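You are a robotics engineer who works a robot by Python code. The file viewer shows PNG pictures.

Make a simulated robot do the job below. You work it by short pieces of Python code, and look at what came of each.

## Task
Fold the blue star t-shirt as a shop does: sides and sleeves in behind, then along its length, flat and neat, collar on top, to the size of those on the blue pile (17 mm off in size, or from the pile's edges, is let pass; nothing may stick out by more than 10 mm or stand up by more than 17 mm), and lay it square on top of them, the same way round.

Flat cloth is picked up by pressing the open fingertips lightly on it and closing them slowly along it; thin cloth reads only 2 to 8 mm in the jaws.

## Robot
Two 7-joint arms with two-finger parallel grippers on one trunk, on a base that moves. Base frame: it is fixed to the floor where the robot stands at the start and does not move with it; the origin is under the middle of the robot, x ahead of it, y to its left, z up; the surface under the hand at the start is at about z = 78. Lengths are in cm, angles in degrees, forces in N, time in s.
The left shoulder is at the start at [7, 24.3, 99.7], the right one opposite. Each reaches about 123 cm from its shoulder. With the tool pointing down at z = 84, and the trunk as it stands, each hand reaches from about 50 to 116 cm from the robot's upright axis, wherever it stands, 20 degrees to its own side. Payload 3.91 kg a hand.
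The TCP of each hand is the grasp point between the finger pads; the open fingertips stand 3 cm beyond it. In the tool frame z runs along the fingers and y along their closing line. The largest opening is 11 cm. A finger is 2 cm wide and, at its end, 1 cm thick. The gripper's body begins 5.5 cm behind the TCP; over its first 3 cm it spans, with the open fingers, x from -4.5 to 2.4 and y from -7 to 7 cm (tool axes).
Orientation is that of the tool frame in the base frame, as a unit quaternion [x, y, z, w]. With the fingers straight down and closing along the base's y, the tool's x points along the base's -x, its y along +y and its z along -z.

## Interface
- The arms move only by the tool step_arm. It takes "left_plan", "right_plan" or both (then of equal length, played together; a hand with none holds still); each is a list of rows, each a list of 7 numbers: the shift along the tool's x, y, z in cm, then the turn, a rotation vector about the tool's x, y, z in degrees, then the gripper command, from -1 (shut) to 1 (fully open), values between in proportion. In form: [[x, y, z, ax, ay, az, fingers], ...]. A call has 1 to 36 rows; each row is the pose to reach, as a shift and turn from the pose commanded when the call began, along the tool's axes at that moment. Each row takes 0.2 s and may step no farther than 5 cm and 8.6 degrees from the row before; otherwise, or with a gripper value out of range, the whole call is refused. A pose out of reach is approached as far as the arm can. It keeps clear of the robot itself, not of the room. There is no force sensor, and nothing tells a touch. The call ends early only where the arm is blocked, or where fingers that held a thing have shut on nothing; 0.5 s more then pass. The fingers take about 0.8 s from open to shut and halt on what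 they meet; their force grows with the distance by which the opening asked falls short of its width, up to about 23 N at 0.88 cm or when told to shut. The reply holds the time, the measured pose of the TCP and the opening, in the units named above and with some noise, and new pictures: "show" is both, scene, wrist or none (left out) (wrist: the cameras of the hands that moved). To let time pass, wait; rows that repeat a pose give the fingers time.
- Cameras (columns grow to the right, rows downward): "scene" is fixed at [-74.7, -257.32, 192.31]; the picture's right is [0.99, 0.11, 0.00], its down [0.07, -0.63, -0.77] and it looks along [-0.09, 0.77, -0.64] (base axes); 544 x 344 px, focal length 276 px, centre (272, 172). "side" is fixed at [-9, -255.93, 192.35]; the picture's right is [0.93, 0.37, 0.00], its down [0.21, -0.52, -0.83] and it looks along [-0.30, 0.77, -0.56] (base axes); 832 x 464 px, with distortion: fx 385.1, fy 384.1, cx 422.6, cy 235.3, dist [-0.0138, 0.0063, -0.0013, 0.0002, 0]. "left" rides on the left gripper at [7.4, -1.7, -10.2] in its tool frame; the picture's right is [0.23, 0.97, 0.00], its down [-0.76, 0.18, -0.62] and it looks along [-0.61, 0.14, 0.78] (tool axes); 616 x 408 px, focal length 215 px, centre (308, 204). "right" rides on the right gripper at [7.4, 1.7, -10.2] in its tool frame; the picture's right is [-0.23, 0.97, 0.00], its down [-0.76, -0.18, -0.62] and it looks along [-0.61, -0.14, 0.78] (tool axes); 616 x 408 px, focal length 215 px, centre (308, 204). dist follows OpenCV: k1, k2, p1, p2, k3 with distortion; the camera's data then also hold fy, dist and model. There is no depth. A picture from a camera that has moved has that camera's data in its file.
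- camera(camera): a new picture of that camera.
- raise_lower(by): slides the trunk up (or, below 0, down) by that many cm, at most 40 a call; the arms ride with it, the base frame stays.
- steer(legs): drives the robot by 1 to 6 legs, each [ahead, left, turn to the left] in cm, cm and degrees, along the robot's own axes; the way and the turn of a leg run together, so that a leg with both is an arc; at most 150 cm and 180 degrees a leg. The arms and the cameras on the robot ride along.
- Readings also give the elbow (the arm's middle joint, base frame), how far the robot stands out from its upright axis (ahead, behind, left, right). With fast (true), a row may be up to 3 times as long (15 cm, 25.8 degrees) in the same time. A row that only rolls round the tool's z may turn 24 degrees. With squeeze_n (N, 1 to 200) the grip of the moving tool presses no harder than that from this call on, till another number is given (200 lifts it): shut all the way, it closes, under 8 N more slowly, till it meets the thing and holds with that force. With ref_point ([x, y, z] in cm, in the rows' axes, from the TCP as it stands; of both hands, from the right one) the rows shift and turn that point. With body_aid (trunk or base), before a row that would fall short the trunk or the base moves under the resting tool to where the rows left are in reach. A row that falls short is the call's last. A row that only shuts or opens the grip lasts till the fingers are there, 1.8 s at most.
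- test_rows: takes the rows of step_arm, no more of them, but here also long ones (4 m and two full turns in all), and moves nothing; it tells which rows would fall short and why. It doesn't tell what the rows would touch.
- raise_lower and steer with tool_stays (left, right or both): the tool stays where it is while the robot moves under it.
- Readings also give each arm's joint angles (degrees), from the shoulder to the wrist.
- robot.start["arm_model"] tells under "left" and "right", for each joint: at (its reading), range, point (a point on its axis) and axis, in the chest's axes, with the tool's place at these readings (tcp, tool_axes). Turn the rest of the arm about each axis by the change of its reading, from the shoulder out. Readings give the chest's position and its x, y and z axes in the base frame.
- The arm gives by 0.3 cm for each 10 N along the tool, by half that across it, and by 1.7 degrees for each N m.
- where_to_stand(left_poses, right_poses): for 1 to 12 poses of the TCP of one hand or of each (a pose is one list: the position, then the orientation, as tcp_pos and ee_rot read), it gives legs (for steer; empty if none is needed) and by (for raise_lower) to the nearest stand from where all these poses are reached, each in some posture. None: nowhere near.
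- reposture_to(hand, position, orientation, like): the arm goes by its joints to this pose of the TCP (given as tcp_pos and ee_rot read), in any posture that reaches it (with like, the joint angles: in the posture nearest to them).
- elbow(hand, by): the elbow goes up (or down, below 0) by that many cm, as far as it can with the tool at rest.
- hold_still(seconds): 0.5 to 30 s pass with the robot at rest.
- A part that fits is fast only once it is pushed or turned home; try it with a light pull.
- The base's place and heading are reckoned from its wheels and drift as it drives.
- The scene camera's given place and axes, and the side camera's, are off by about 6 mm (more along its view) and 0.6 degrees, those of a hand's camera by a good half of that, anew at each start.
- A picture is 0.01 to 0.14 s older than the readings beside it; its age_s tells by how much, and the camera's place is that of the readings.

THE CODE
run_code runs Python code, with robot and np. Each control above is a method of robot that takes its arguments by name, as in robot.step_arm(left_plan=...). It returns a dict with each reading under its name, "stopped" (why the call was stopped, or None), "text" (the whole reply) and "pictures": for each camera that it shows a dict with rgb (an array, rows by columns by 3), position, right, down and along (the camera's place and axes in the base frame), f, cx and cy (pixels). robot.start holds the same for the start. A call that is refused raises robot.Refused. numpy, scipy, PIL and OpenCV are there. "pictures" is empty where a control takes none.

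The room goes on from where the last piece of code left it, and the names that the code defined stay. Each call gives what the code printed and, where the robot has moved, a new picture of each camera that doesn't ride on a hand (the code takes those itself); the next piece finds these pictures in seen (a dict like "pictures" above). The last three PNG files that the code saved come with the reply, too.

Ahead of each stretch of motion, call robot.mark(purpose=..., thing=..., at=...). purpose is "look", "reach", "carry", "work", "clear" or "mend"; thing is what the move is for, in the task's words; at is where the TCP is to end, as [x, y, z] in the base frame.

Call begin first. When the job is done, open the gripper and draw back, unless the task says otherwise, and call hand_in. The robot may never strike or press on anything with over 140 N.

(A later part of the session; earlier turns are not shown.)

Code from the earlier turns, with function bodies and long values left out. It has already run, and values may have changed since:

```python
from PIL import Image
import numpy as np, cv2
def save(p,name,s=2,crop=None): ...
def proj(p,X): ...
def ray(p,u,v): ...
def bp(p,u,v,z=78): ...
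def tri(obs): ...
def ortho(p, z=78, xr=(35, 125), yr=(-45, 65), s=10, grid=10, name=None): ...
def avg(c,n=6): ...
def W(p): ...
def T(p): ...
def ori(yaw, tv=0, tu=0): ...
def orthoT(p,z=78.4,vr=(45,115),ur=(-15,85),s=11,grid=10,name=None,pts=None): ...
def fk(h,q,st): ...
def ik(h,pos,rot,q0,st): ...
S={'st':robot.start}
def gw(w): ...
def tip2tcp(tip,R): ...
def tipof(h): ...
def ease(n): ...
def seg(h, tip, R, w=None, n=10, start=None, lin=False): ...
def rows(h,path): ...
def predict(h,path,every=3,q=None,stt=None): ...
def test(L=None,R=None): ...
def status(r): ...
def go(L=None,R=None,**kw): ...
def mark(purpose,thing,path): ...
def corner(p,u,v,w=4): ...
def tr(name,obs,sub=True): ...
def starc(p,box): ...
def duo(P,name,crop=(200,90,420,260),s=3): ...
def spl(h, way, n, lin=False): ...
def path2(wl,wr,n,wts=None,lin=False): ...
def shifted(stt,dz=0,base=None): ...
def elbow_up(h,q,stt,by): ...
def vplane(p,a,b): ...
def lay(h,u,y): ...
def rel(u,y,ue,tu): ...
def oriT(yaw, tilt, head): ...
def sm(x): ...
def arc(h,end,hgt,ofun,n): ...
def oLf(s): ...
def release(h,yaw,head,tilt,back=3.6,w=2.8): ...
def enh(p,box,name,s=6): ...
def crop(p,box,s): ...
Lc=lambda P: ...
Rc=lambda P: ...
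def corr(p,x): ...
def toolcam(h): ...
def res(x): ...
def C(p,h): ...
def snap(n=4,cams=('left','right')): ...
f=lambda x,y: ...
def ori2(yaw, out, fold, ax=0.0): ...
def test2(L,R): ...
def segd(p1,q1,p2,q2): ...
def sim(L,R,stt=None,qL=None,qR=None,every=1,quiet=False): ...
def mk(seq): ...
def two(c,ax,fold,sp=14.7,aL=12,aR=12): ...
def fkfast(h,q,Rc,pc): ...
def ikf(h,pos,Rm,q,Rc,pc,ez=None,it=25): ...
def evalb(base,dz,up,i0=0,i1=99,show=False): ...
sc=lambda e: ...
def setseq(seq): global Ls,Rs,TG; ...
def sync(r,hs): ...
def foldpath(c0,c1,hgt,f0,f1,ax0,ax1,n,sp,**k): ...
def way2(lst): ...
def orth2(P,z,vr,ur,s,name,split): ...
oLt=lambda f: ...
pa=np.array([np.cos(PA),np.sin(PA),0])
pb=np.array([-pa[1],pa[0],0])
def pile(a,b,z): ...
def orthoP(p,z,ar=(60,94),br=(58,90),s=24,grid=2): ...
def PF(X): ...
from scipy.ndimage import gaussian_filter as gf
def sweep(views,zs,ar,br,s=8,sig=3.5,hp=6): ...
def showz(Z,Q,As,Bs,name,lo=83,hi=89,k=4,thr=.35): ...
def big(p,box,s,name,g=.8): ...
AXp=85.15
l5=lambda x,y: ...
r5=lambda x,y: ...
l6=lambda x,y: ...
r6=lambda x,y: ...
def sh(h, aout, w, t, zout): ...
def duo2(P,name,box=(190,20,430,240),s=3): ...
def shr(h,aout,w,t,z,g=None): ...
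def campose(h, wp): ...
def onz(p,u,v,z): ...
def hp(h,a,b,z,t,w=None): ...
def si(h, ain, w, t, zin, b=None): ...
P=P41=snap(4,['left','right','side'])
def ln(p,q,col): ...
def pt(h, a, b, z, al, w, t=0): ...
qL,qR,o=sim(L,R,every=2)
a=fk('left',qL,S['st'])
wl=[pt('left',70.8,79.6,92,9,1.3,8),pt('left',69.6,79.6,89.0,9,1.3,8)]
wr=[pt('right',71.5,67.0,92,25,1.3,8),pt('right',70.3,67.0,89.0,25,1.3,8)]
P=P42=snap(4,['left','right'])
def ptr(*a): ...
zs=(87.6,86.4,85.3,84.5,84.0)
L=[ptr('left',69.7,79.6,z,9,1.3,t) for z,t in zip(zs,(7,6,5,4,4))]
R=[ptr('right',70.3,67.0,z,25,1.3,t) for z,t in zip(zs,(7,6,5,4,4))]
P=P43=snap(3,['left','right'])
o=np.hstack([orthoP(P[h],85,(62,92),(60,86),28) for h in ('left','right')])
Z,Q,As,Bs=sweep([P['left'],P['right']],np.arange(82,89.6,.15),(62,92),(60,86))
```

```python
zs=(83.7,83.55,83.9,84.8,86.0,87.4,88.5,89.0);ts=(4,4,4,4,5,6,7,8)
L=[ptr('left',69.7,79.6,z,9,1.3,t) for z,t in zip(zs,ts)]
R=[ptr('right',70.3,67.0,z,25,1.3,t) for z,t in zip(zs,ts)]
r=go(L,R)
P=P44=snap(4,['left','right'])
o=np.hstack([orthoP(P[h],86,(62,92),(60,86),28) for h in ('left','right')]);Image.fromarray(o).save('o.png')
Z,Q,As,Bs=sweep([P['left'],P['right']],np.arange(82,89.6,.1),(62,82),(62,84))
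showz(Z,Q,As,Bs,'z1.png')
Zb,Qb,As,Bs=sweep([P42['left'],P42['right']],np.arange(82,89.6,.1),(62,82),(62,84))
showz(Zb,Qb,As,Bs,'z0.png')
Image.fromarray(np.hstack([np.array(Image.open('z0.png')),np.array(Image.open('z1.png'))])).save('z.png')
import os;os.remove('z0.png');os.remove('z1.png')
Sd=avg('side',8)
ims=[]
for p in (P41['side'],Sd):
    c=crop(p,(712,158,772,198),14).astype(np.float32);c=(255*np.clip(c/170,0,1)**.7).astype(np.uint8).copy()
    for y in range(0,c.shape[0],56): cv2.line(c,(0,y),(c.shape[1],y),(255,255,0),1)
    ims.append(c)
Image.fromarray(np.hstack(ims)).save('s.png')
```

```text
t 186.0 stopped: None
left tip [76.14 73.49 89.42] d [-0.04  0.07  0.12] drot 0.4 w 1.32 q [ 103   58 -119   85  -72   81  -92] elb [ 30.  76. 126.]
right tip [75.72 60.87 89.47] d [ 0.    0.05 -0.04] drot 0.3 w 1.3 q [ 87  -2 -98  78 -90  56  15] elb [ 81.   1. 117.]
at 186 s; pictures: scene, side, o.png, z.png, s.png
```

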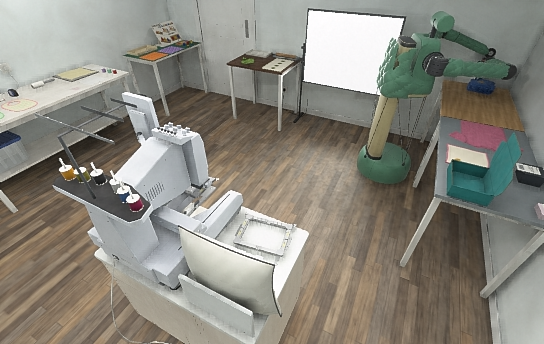

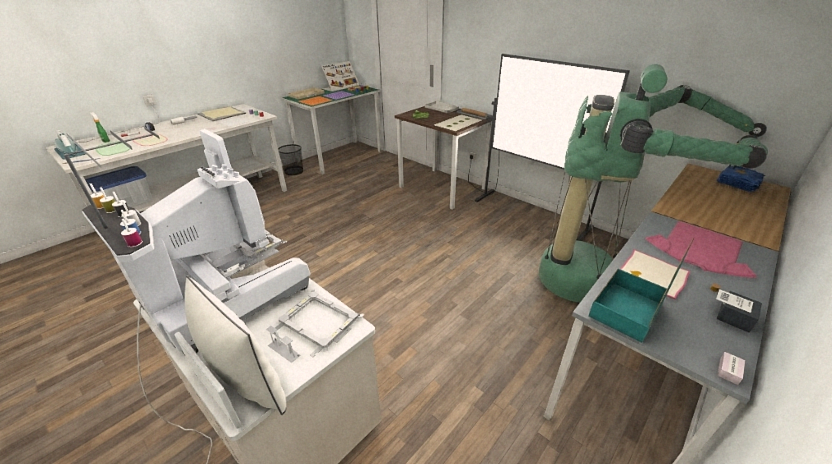

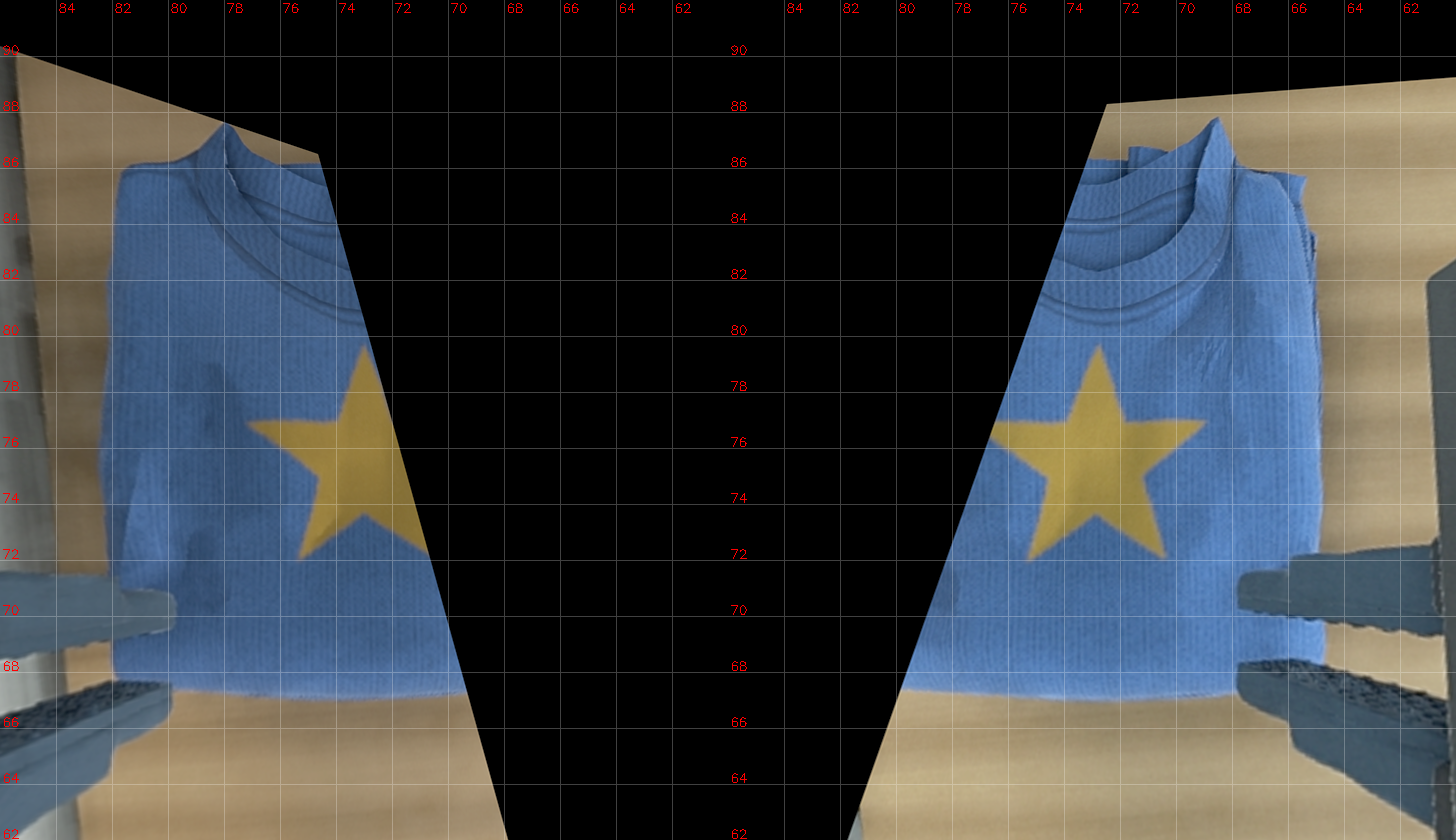

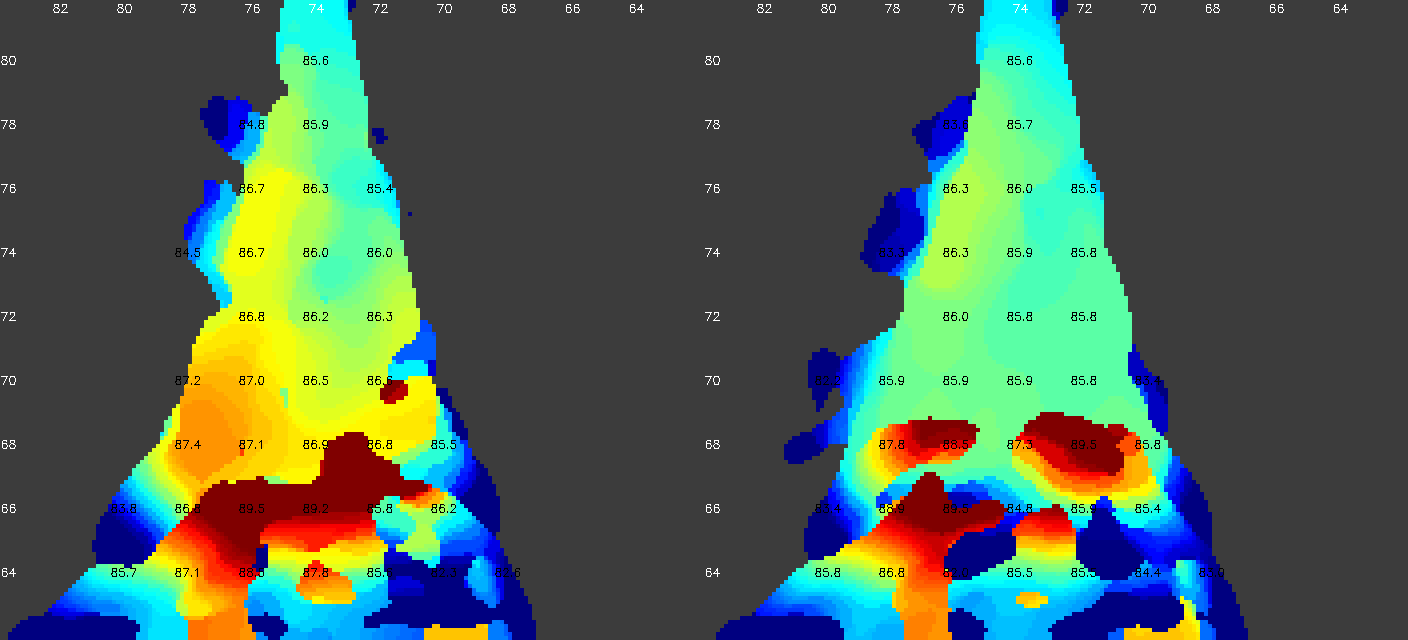

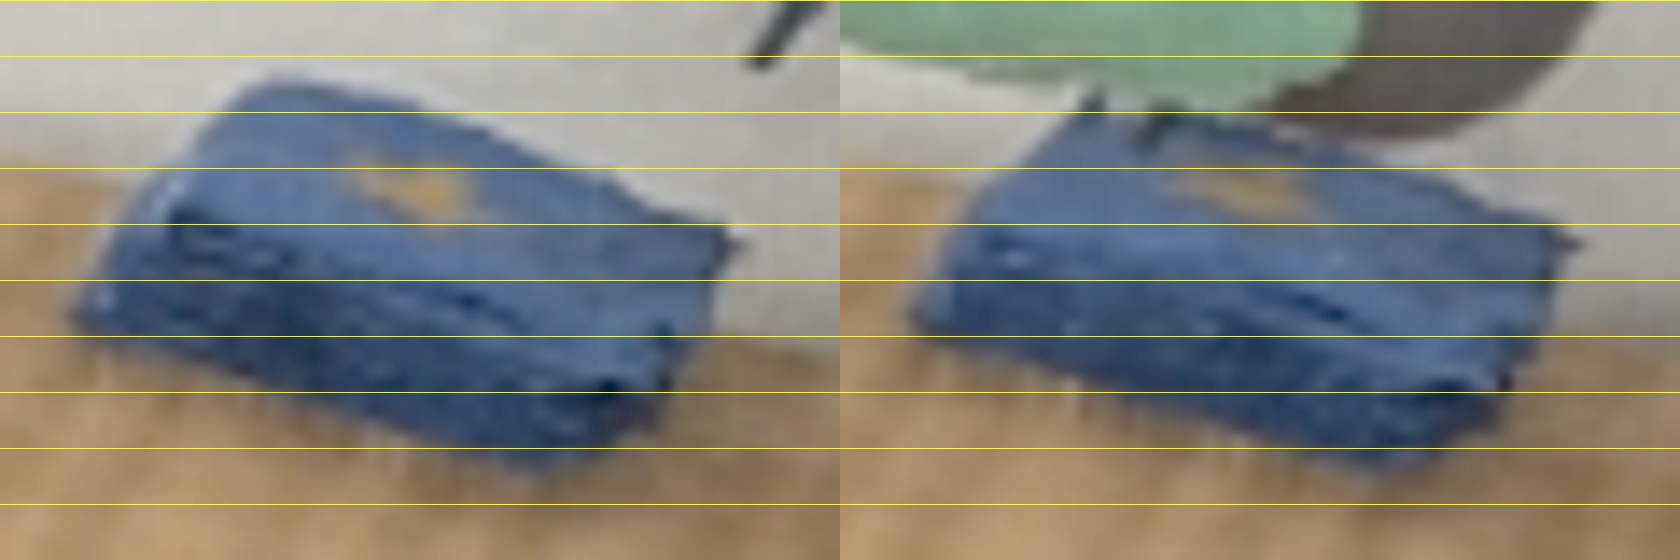

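```python
wl=[pt('left',76.0,80.0,88.8,9,2.6,4)]
wr=[pt('right',76.3,66.9,88.8,24,2.6,4)]
L,R=path2(wl,wr,4)
print(test2(L,R))
mark('work','blue star t-shirt (pat the sides flat)',L)
r=go(L,R)
P=P45=snap(4,['left','right'])
def fmask(p,h,w):
    # blank the fingers and the gripper's body
    q=dict(p);m=np.zeros(p['rgb'].shape[:2],np.uint8)
    x0,x1=(262,372) if h=='left' else (268,378)
    x0-=int(w*6);x1+=int(w*6)
    m[140:,x0:x1]=1;m[205:]=1
    q['mask']=m;return q
def sweep2(views,zs,ar,br,s=8,sig=4,hp=6):
    As=ar[1]-(np.arange(int((ar[1]-ar[0])*s))+.5)/s; Bs=br[1]-(np.arange(int((br[1]-br[0])*s))+.5)/s
    B,A=np.meshgrid(Bs,As);X0=W((A[...,None]*pa+B[...,None]*pb).reshape(-1,3)).reshape(A.shape+(3,));sc=[]
    G=[np.log(p['rgb'].astype(np.float32).sum(2)+15) for p in views]
    BM=[]
    for p in views:
        c=p['rgb'].astype(np.float32);m=(c[...,2]>c[...,0]*1.35)|((c[...,0]>c[...,2]*2.0))
        m=cv2.morphologyEx(m.astype(np.uint8),cv2.MORPH_CLOSE,np.ones((5,5),np.uint8))
        if 'mask' in p: m[p['mask']>0]=0
        BM.append(cv2.erode(m,np.ones((3,3),np.uint8)).astype(np.float32))
    for z in zs:
        X=X0+[0,0,z];I=[];M=[]
        for p,g,bm in zip(views,G,BM):
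            uv=proj(p,X).astype(np.float32)-.5;i=cv2.remap(g,uv[...,0],uv[...,1],cv2.INTER_LINEAR,borderMode=cv2.BORDER_REPLICATE)
            m=cv2.remap(bm,uv[...,0],uv[...,1],cv2.INTER_LINEAR)>.99;m=m.astype(np.float32)
            i=(i-gf(i*m,hp)/(gf(m,hp)+1e-4))*m;I.append(i);M.append(m)
        tot=0;cnt=0
        for i in range(len(I)):
            for j in range(i):
                m=M[i]*M[j];wgt=gf(m,sig)**2
                tot=tot+wgt*gf(I[i]*I[j],sig)/np.sqrt((gf(m*I[i]**2,sig)+2e-5)*(gf(m*I[j]**2,sig)+2e-5));cnt=cnt+wgt
        sc.append(tot/(cnt+.25))
    sc=gf(np.array(sc),(0.7,2,2));return np.array(zs)[sc.argmax(0)],sc.max(0),As,Bs
V=[fmask(P44[h],h,1.3) for h in ('left','right')]+[fmask(P45[h],h,2.6) for h in ('left','right')]
Z,Q,As,Bs=sweep2(V,np.arange(83,88.6,.1),(64,90),(62,86))
showz(Z,Q,As,Bs,'z.png',lo=83,hi=88,k=5,thr=.25)
o=np.hstack([orthoP(P[h],86,(62,92),(60,86),28) for h in ('left','right')]);Image.fromarray(o).save('o.png')
```

```text
every row is in reach
t 187.2 stopped: None
left tip [82.43 73.37 89.2 ] d [-0.06  0.09  0.14] drot 0.3 w 2.6 q [ 102   52 -118   78  -70   78  -94] elb [ 35.  74. 126.]
right tip [81.67 60.31 89.29] d [-0.01  0.1   0.04] drot 0.3 w 2.6 q [ 88  -1 -98  73 -90  57   9] elb [ 81.   1. 118.]
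at 187 s; pictures: scene, side, z.png, o.png
```

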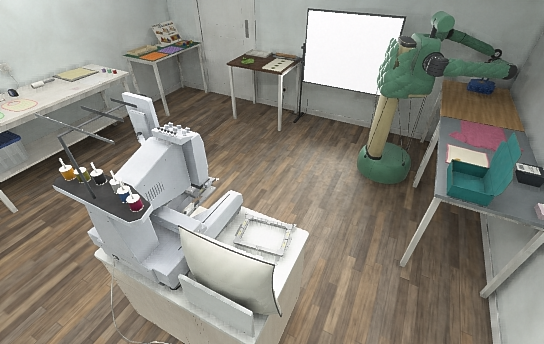

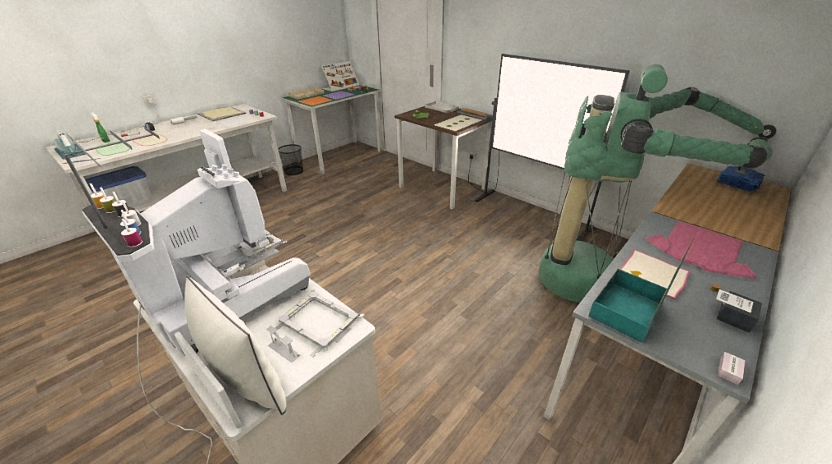

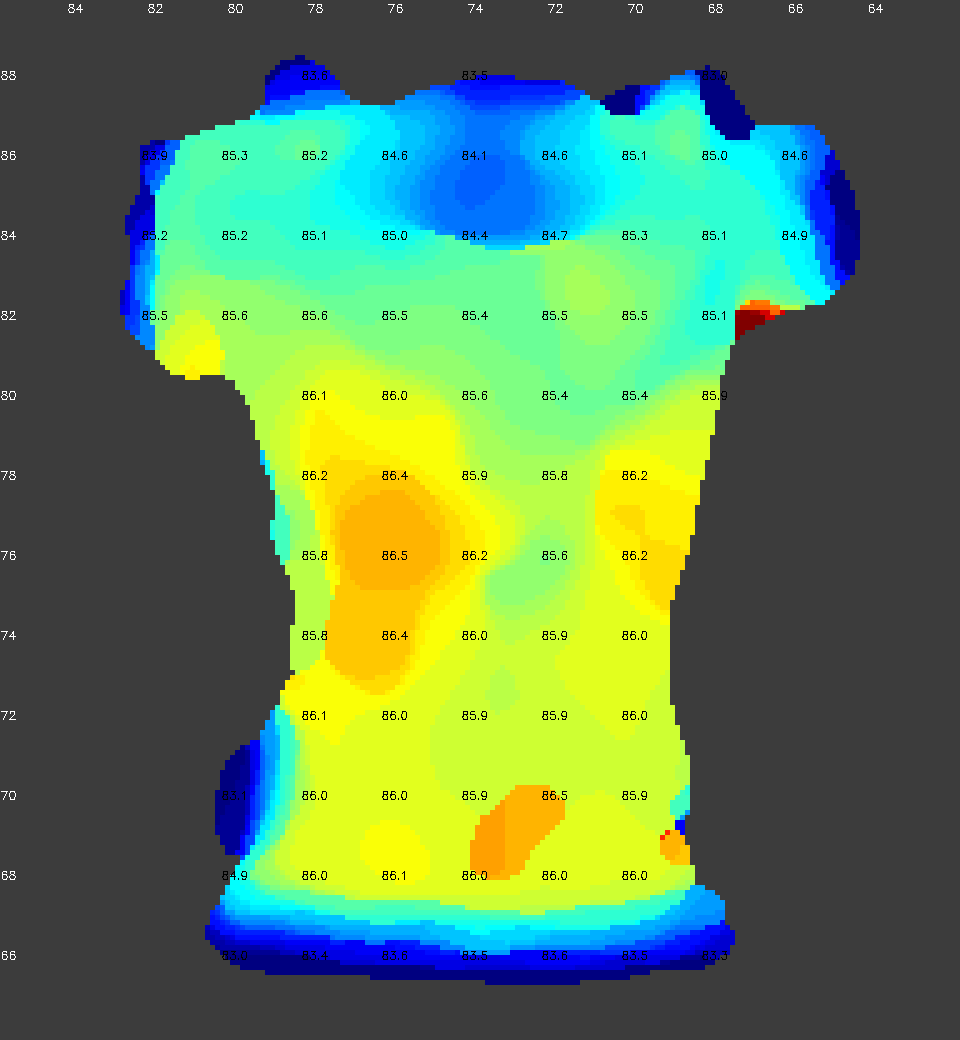

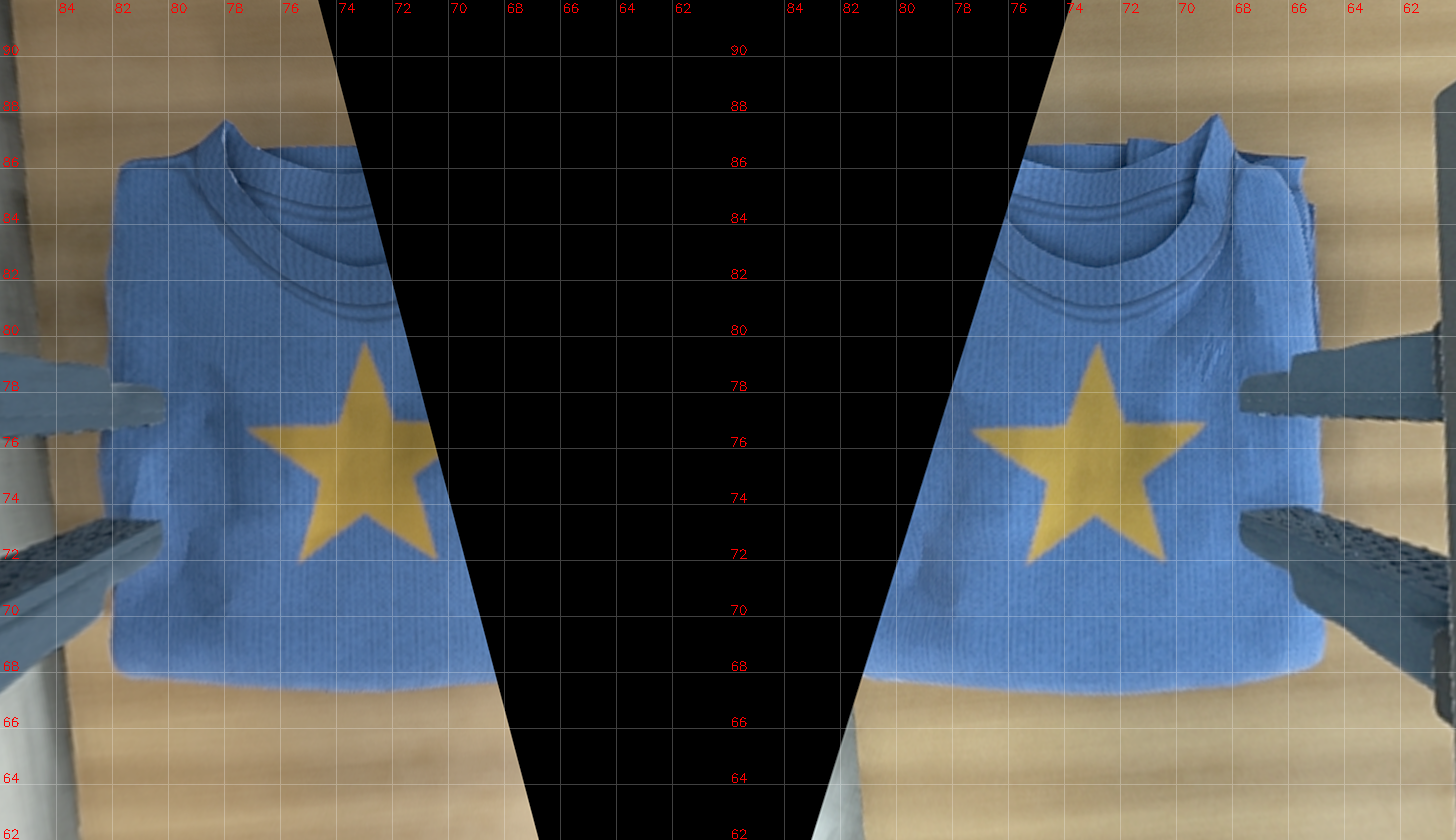

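```python
def fmask2(p,h,w,R,tcp):
    # blank the two fingers (as boxes) and the gripper's body
    q=dict(p);m=np.zeros(p['rgb'].shape[:2],np.uint8)
    for sg in (-1,1):
        pts=[[x,sg*(w/2+y),z] for z,ys in ((3.1,(-.15,1.15)),(-3,(-.15,2.6))) for y in ys for x in (-1.15,1.15)]
        uv=proj(p,tcp+R.apply(pts));cv2.fillConvexPoly(m,cv2.convexHull(uv.astype(np.int32)),1)
    m[215:]=1;q['mask']=m;return q
def V_(Pk,wp,w): return [fmask2(Pk[h],h,w,wp[h][1],tip2tcp(wp[h][0],wp[h][1])) for h in ('left','right')]
wp44={'left':pt('left',69.7,79.6,89.0,9,1.3,8),'right':pt('right',70.3,67.0,89.0,25,1.3,8)}
wp45={'left':wl[-1],'right':wr[-1]}
V=V_(P44,wp44,1.3)+V_(P45,wp45,2.6)
Z,Q,As,Bs=sweep2(V,np.arange(83,88.6,.1),(64,90),(62,86))
showz(Z,Q,As,Bs,'z.png',lo=83,hi=88,k=5,thr=.2)
```

```text
at 187 s; pictures: z.png
```

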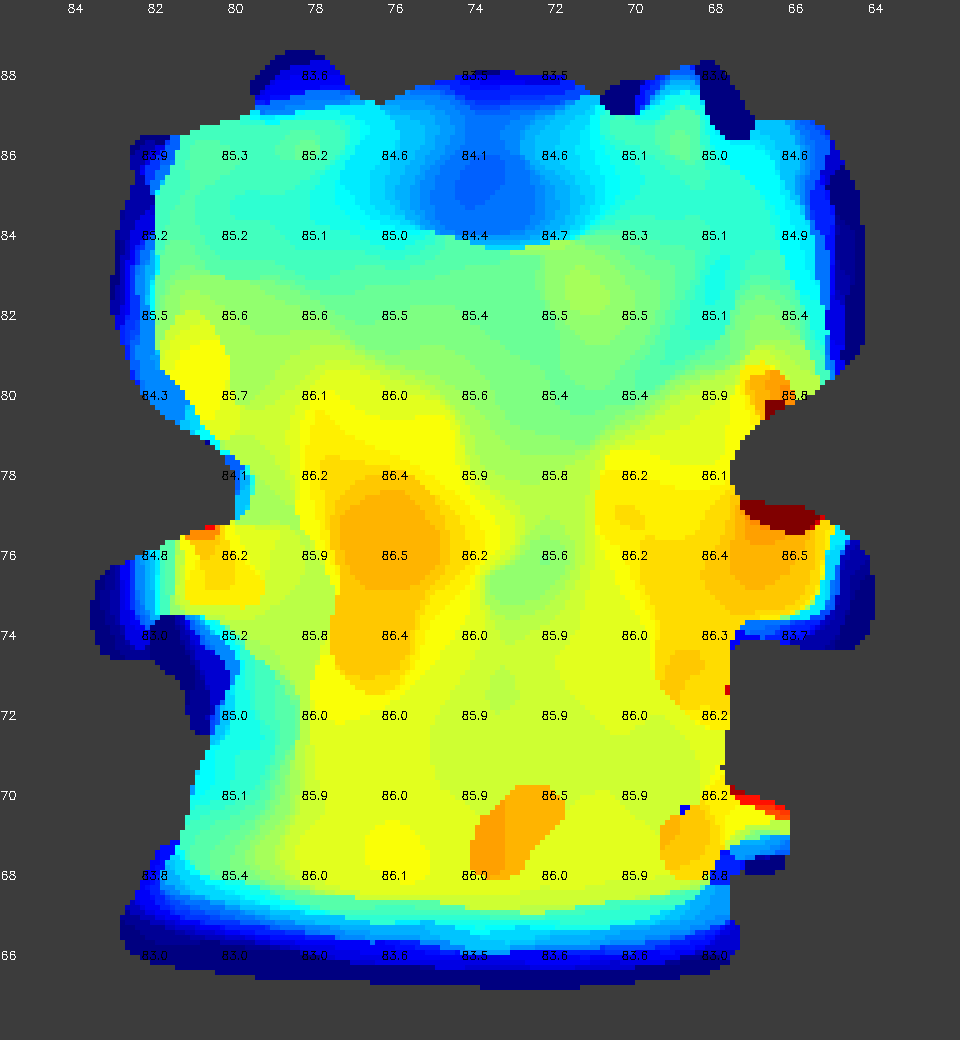

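```python
zs=(87.3,86.0,85.0,84.3,83.9,83.9);db=(0,0,.1,.2,.3,.3)
L=[ptr('left',76.3,80.1,z,9,2.6,3) for z in zs]
R=[ptr('right',76.6,66.9-d,z,24,2.6,3) for z,d in zip(zs,db)]
print(test2(L,R))
mark('work','blue star t-shirt (pat the sides flat)',L)
r=go(L[:-1],R[:-1])
P=P46=snap(2,['left','right'])
duo2(P,'d.png',(130,0,490,260),2)
```

```text
every row is in reach
t 188.6 stopped: None
left tip [82.75 73.4  84.3 ] d [-0.05  0.04  0.18] drot 0.2 w 2.6 q [  98   52 -117   77  -71   74  -95] elb [ 36.  74. 123.]
right tip [81.93 59.96 84.32] d [-0.03  0.08 -0.  ] drot 0.1 w 2.6 q [  85   -2 -100   72  -93   54    9] elb [ 80.   1. 115.]
at 189 s; pictures: scene, side, d.png
```

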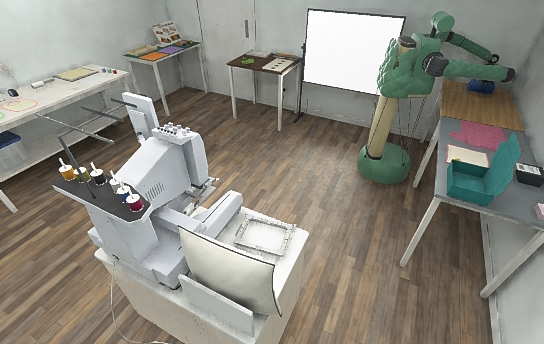

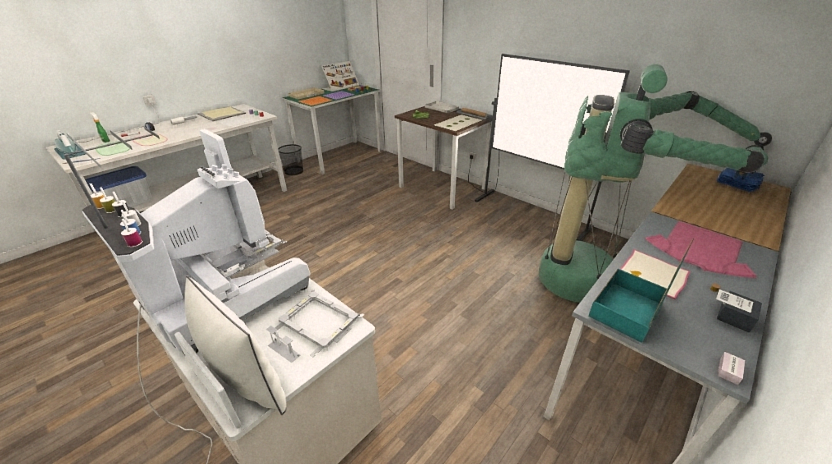

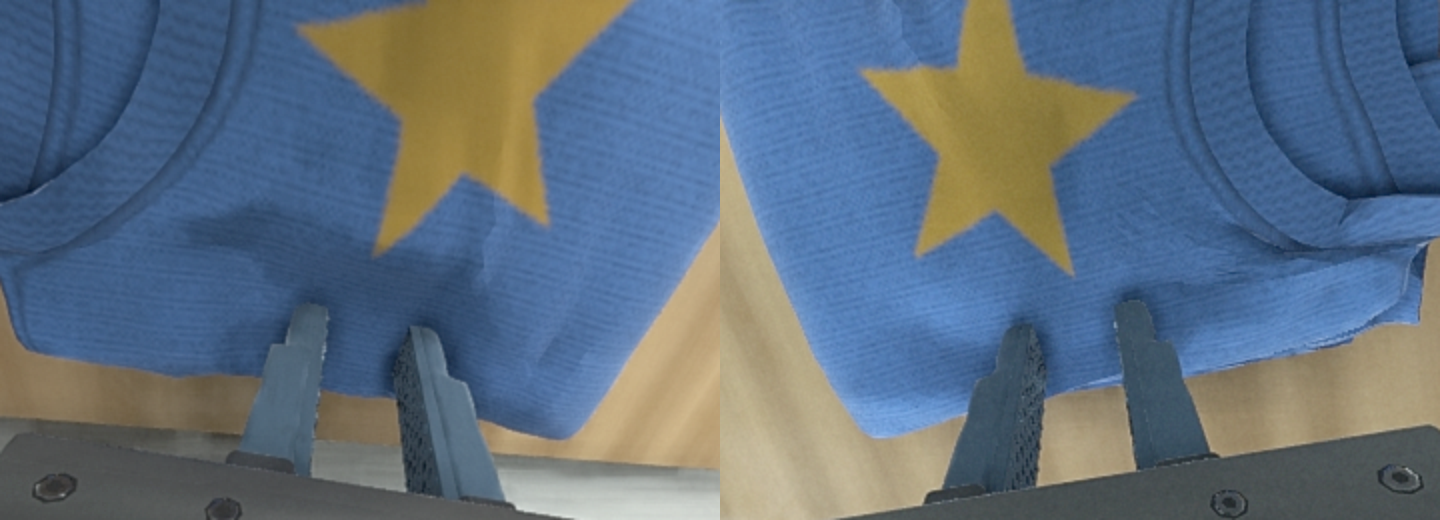

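```python
zs=(83.6,83.9,84.8,86.0,87.4,88.6)
L=[ptr('left',76.3,80.1,z,9,2.6,3) for z in zs]
R=[ptr('right',76.6,66.6,z,24,2.6,3) for z in zs]
r=go(L,R)
P=P47=snap(4,['left','right']);wp47={'left':L[-1],'right':R[-1]}
o=np.hstack([orthoP(P[h],85.5,(62,92),(60,86),28) for h in ('left','right')]);Image.fromarray(o).save('o.png')
Z,Q,As,Bs=sweep2(V_(P47,wp47,2.6),np.arange(83,88.6,.1),(64,90),(62,86))
showz(Z,Q,As,Bs,'z.png',lo=83,hi=88,k=5,thr=.2)
Sd2=avg('side',8)
ims=[]
for p in (Sd,Sd2):
    c=crop(p,(712,158,772,198),14).astype(np.float32);c=(255*np.clip(c/170,0,1)**.7).astype(np.uint8).copy()
    for y in range(0,c.shape[0],56): cv2.line(c,(0,y),(c.shape[1],y),(255,255,0),1)
    ims.append(c)
Image.fromarray(np.hstack(ims)).save('s.png')
```

```text
t 190.6 stopped: None
left tip [82.71 73.39 88.98] d [-0.09  0.03  0.16] drot 0.2 w 2.6 q [ 101   53 -117   78  -71   77  -94] elb [ 35.  74. 125.]
right tip [81.93 59.91 89.02] d [-0.03  0.02 -0.01] drot 0.2 w 2.6 q [ 88  -1 -98  73 -91  57  10] elb [ 81.   1. 118.]
at 191 s; pictures: scene, side, o.png, z.png, s.png
```

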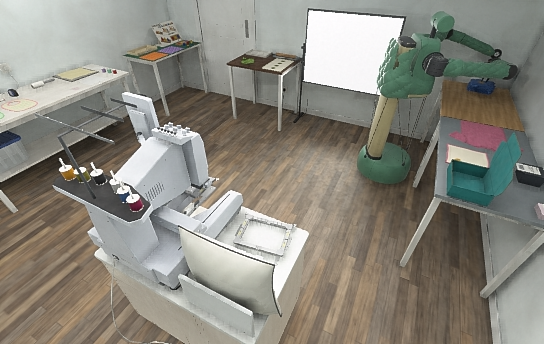

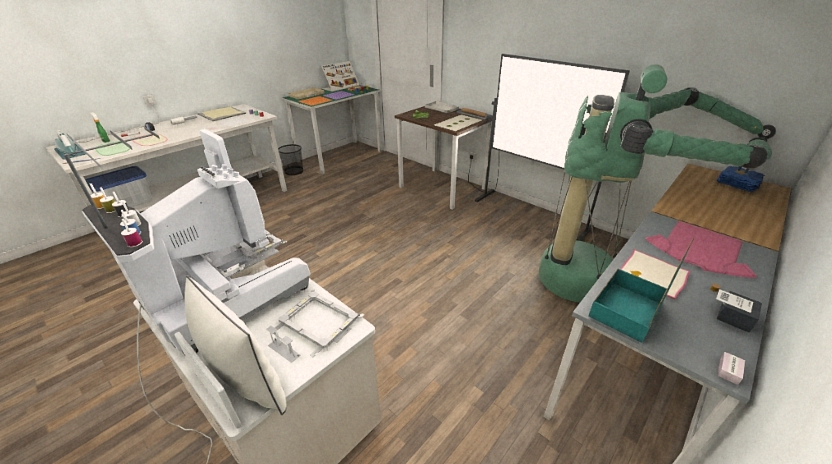

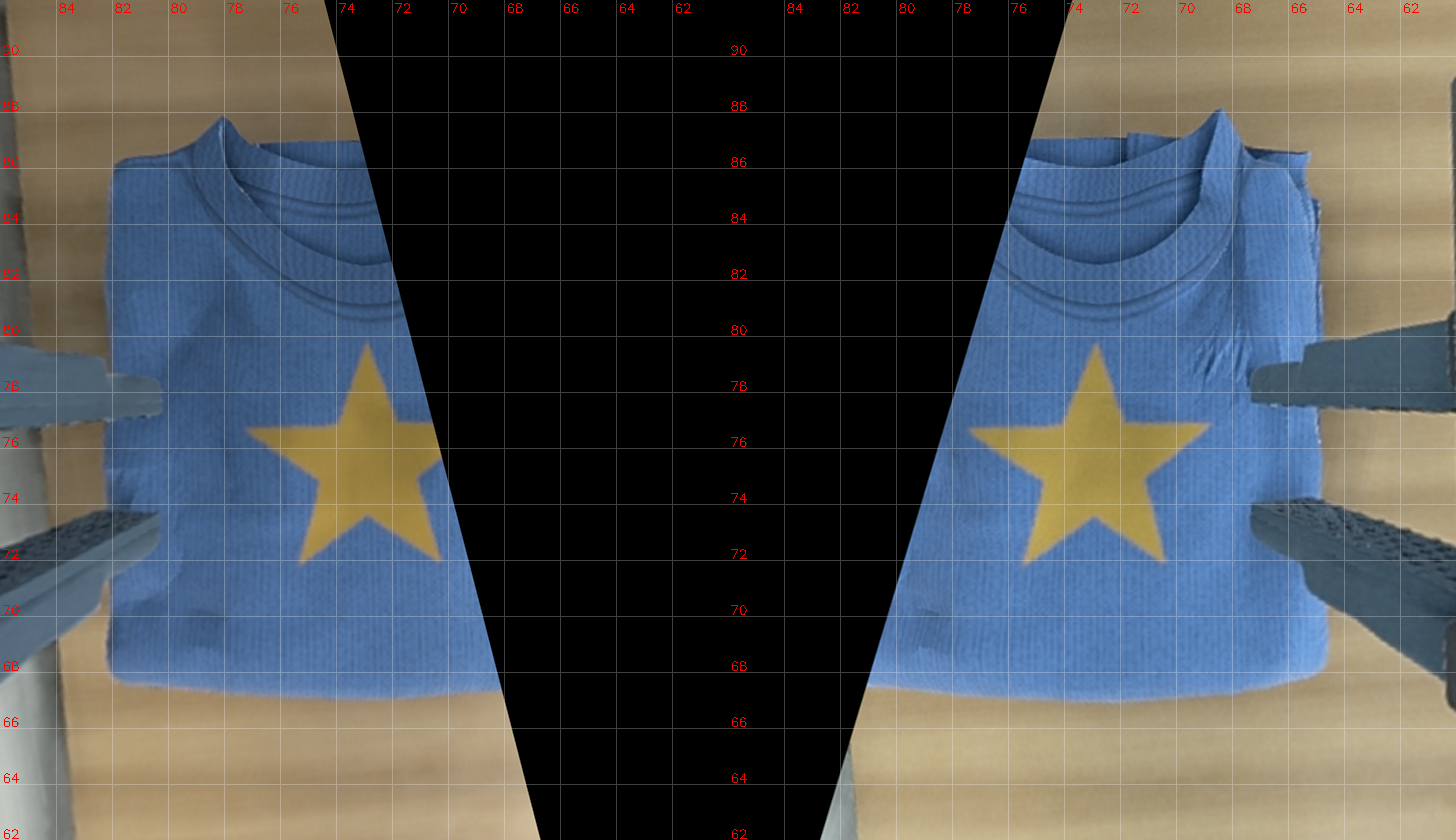

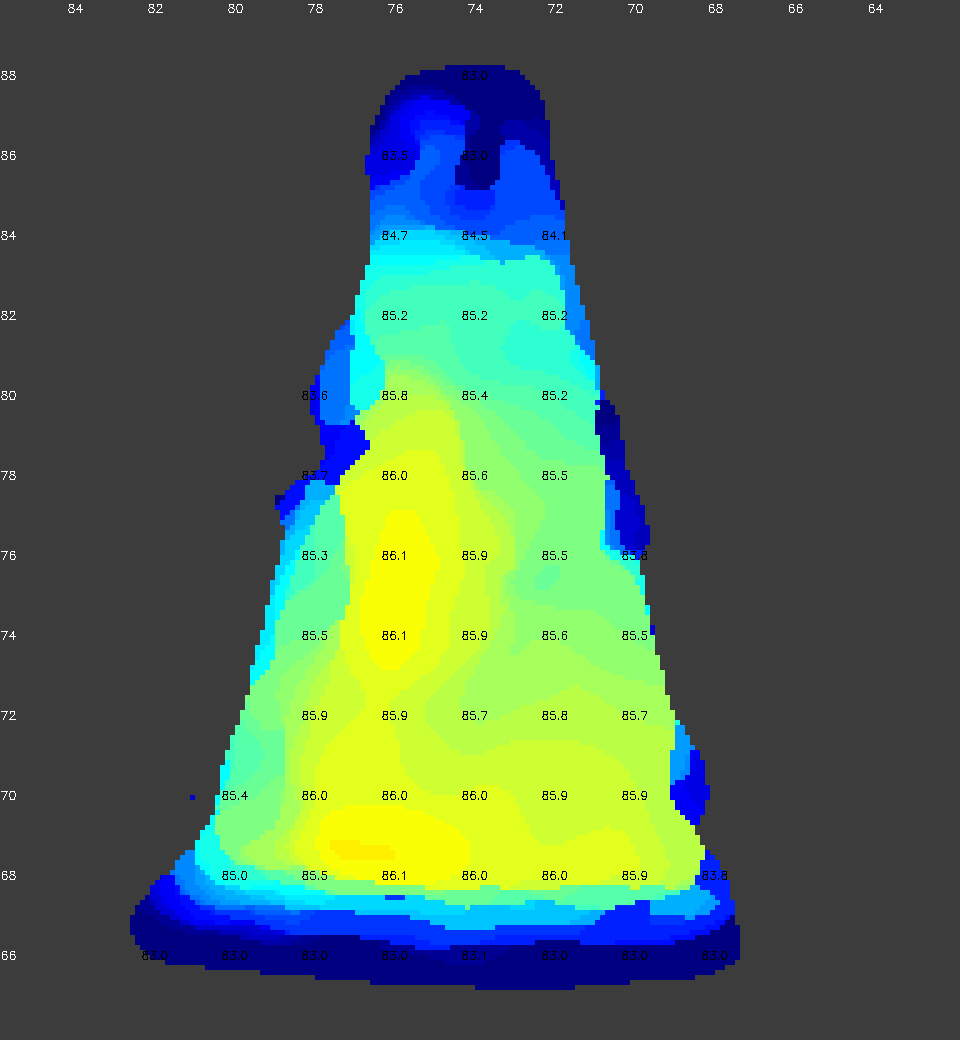

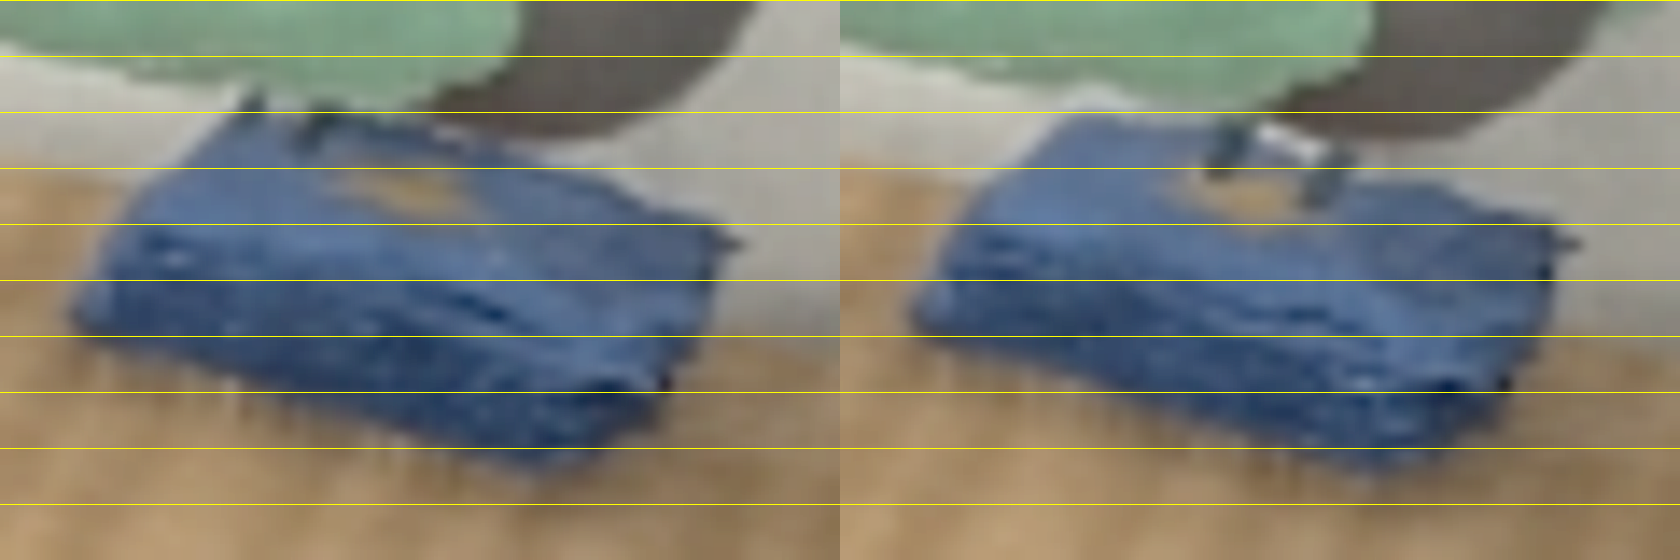

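```python
wl=[pt('left',81.0,80.1,87.6,9,1.6,4),pt('left',82.5,80.1,85.8,9,1.6,4),pt('left',82.7,80.1,84.2,9,1.6,4)]
wr=[pt('right',81.0,66.9,87.6,24,1.6,4),pt('right',82.5,67.0,85.8,24,1.6,4),pt('right',82.7,67.0,84.15,24,1.6,4)]
L,R=path2(wl,wr,6)
L+=[ptr('left',82.7+.6*s,80.1+.1*s,84.2,9,1.6,4) for s in (.33,.67,1)]
R+=[ptr('right',82.7+.9*s,67.0-.6*s,84.15,24,1.6,4) for s in (.33,.67,1)]
print(test2(L,R))
mark('work','blue star t-shirt (smooth the shoulders)',L)
r=go(L,R)
P=P48=snap(3,['left','right'])
for h in ('left','right'): print(h,PF(T(P[h]['position'])).round(1))
o=np.hstack([orthoP(P[h],84.5,(62,92),(60,86),28) for h in ('left','right')]);Image.fromarray(o).save('o.png')
duo2(P,'d.png')
```

```text
every row is in reach
t 193.1 stopped: None
left tip [89.72 72.94 84.57] d [-0.07  0.07  0.15] drot 0.1 w 1.4 q [  95   44 -116   65  -68   76  -98] elb [ 43.  71. 123.]
right tip [88.87 59.14 84.53] d [-0.04  0.05 -0.04] drot 0.3 w 1.57 q [ 84  -1 -97  64 -88  57  -1] elb [ 81.   1. 114.]
left [86.  75.2 98.2]
right [86.1 67.6 99.2]
at 193 s; pictures: scene, side, o.png, d.png
```

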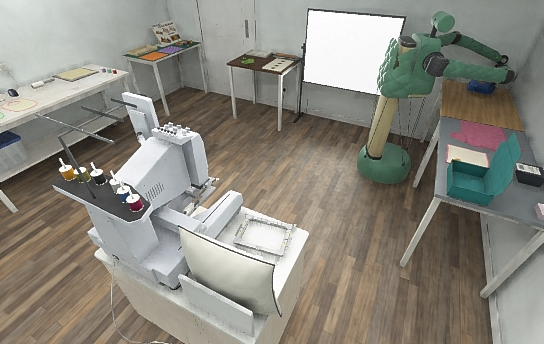

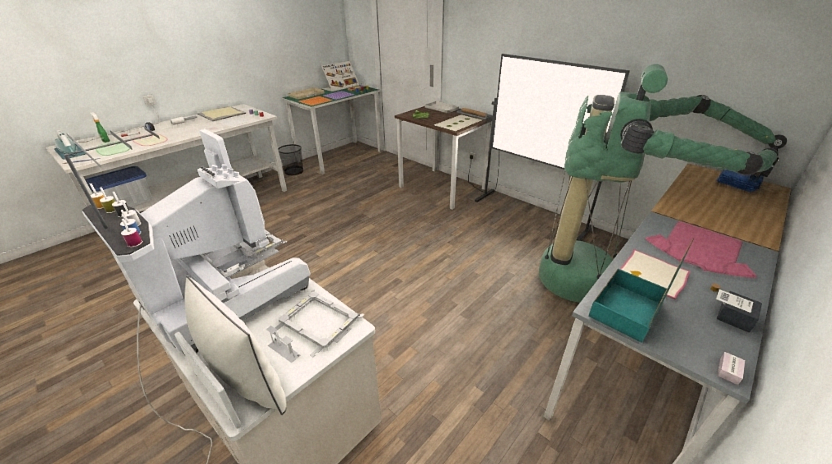

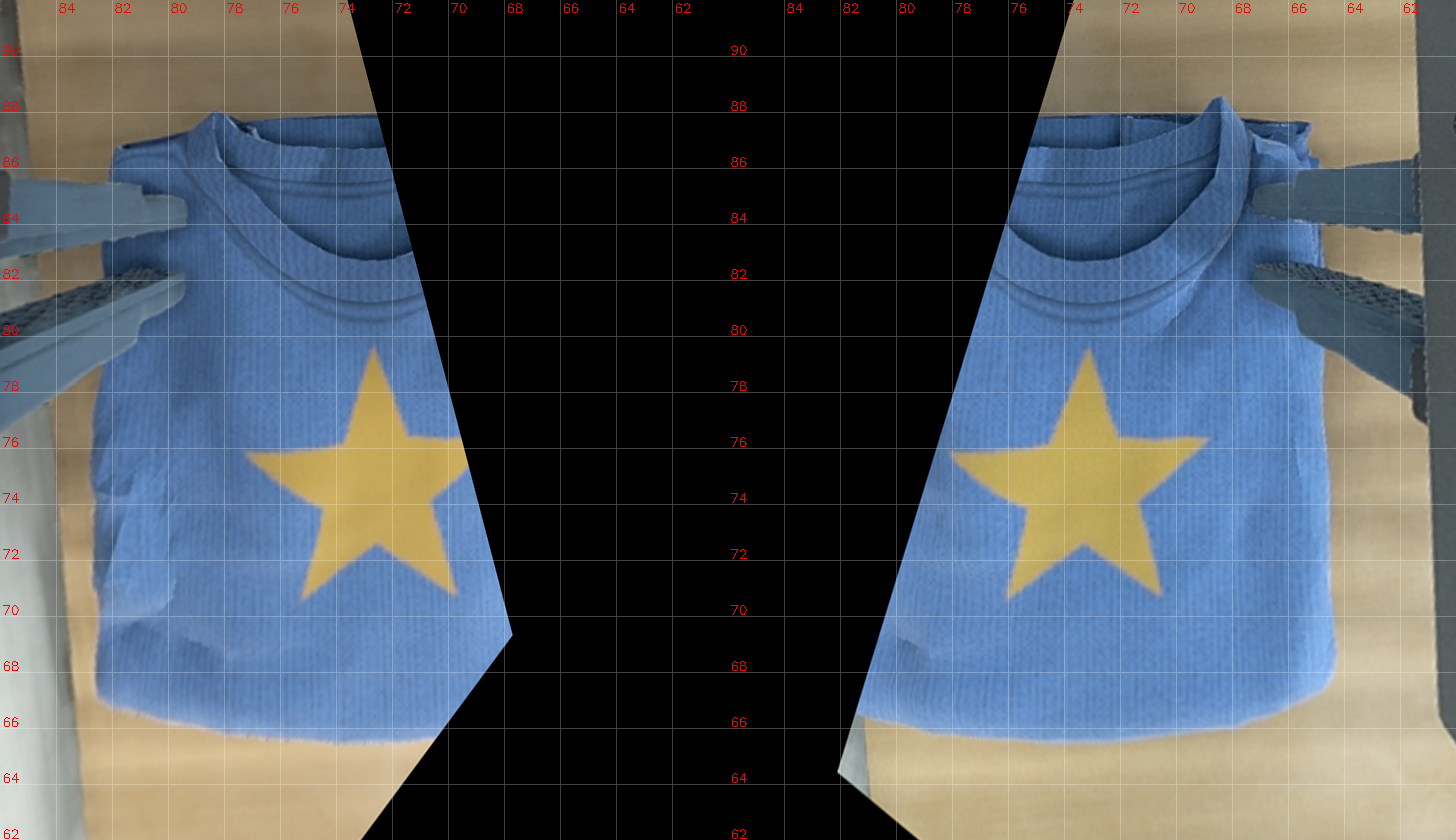

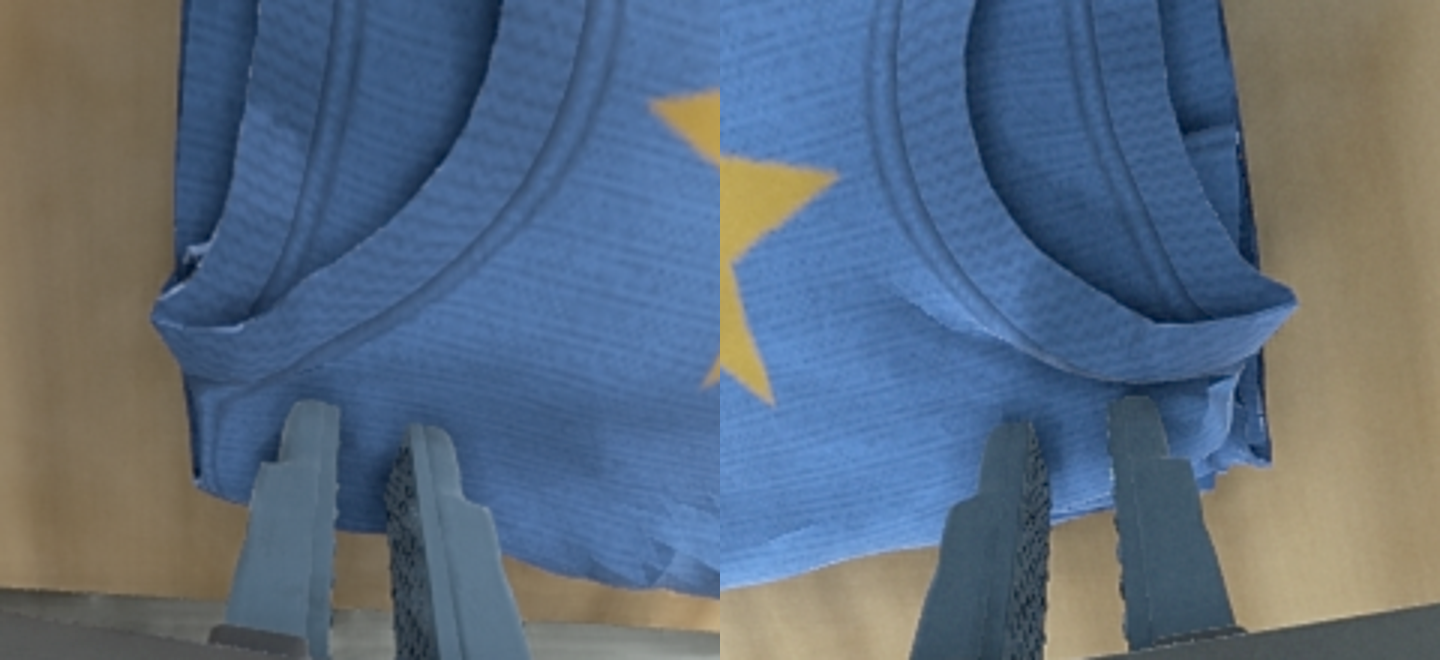

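```python
L=[ptr('left',83.3+.55*s,80.2,z,9,1.6,4) for s,z in ((0,83.7),(.33,83.65),(.67,83.65),(1,83.65))]
R=[ptr('right',83.6+.55*s,66.4-.45*s,z,24,1.6,4) for s,z in ((0,83.7),(.33,83.65),(.67,83.65),(1,83.65))]
mark('work','blue star t-shirt (smooth the shoulders)',L)
r=go(L,R)
P=P49=snap(3,['left','right'])
o=np.hstack([orthoP(P[h],84.5,(62,92),(60,86),28) for h in ('left','right')]);Image.fromarray(o).save('o.png')
duo2(P,'d.png')
```

```text
t 195.1 stopped: None
left tip [90.26 72.94 84.  ] d [-0.07  0.12  0.13] drot 0.1 w 1.38 q [  95   43 -116   64  -68   76  -98] elb [ 43.  71. 122.]
right tip [89.41 58.66 84.08] d [-0.01  0.06  0.01] drot 0.3 w 1.57 q [ 83  -1 -97  64 -88  56  -2] elb [ 81.   0. 114.]
at 195 s; pictures: scene, side, o.png, d.png
```

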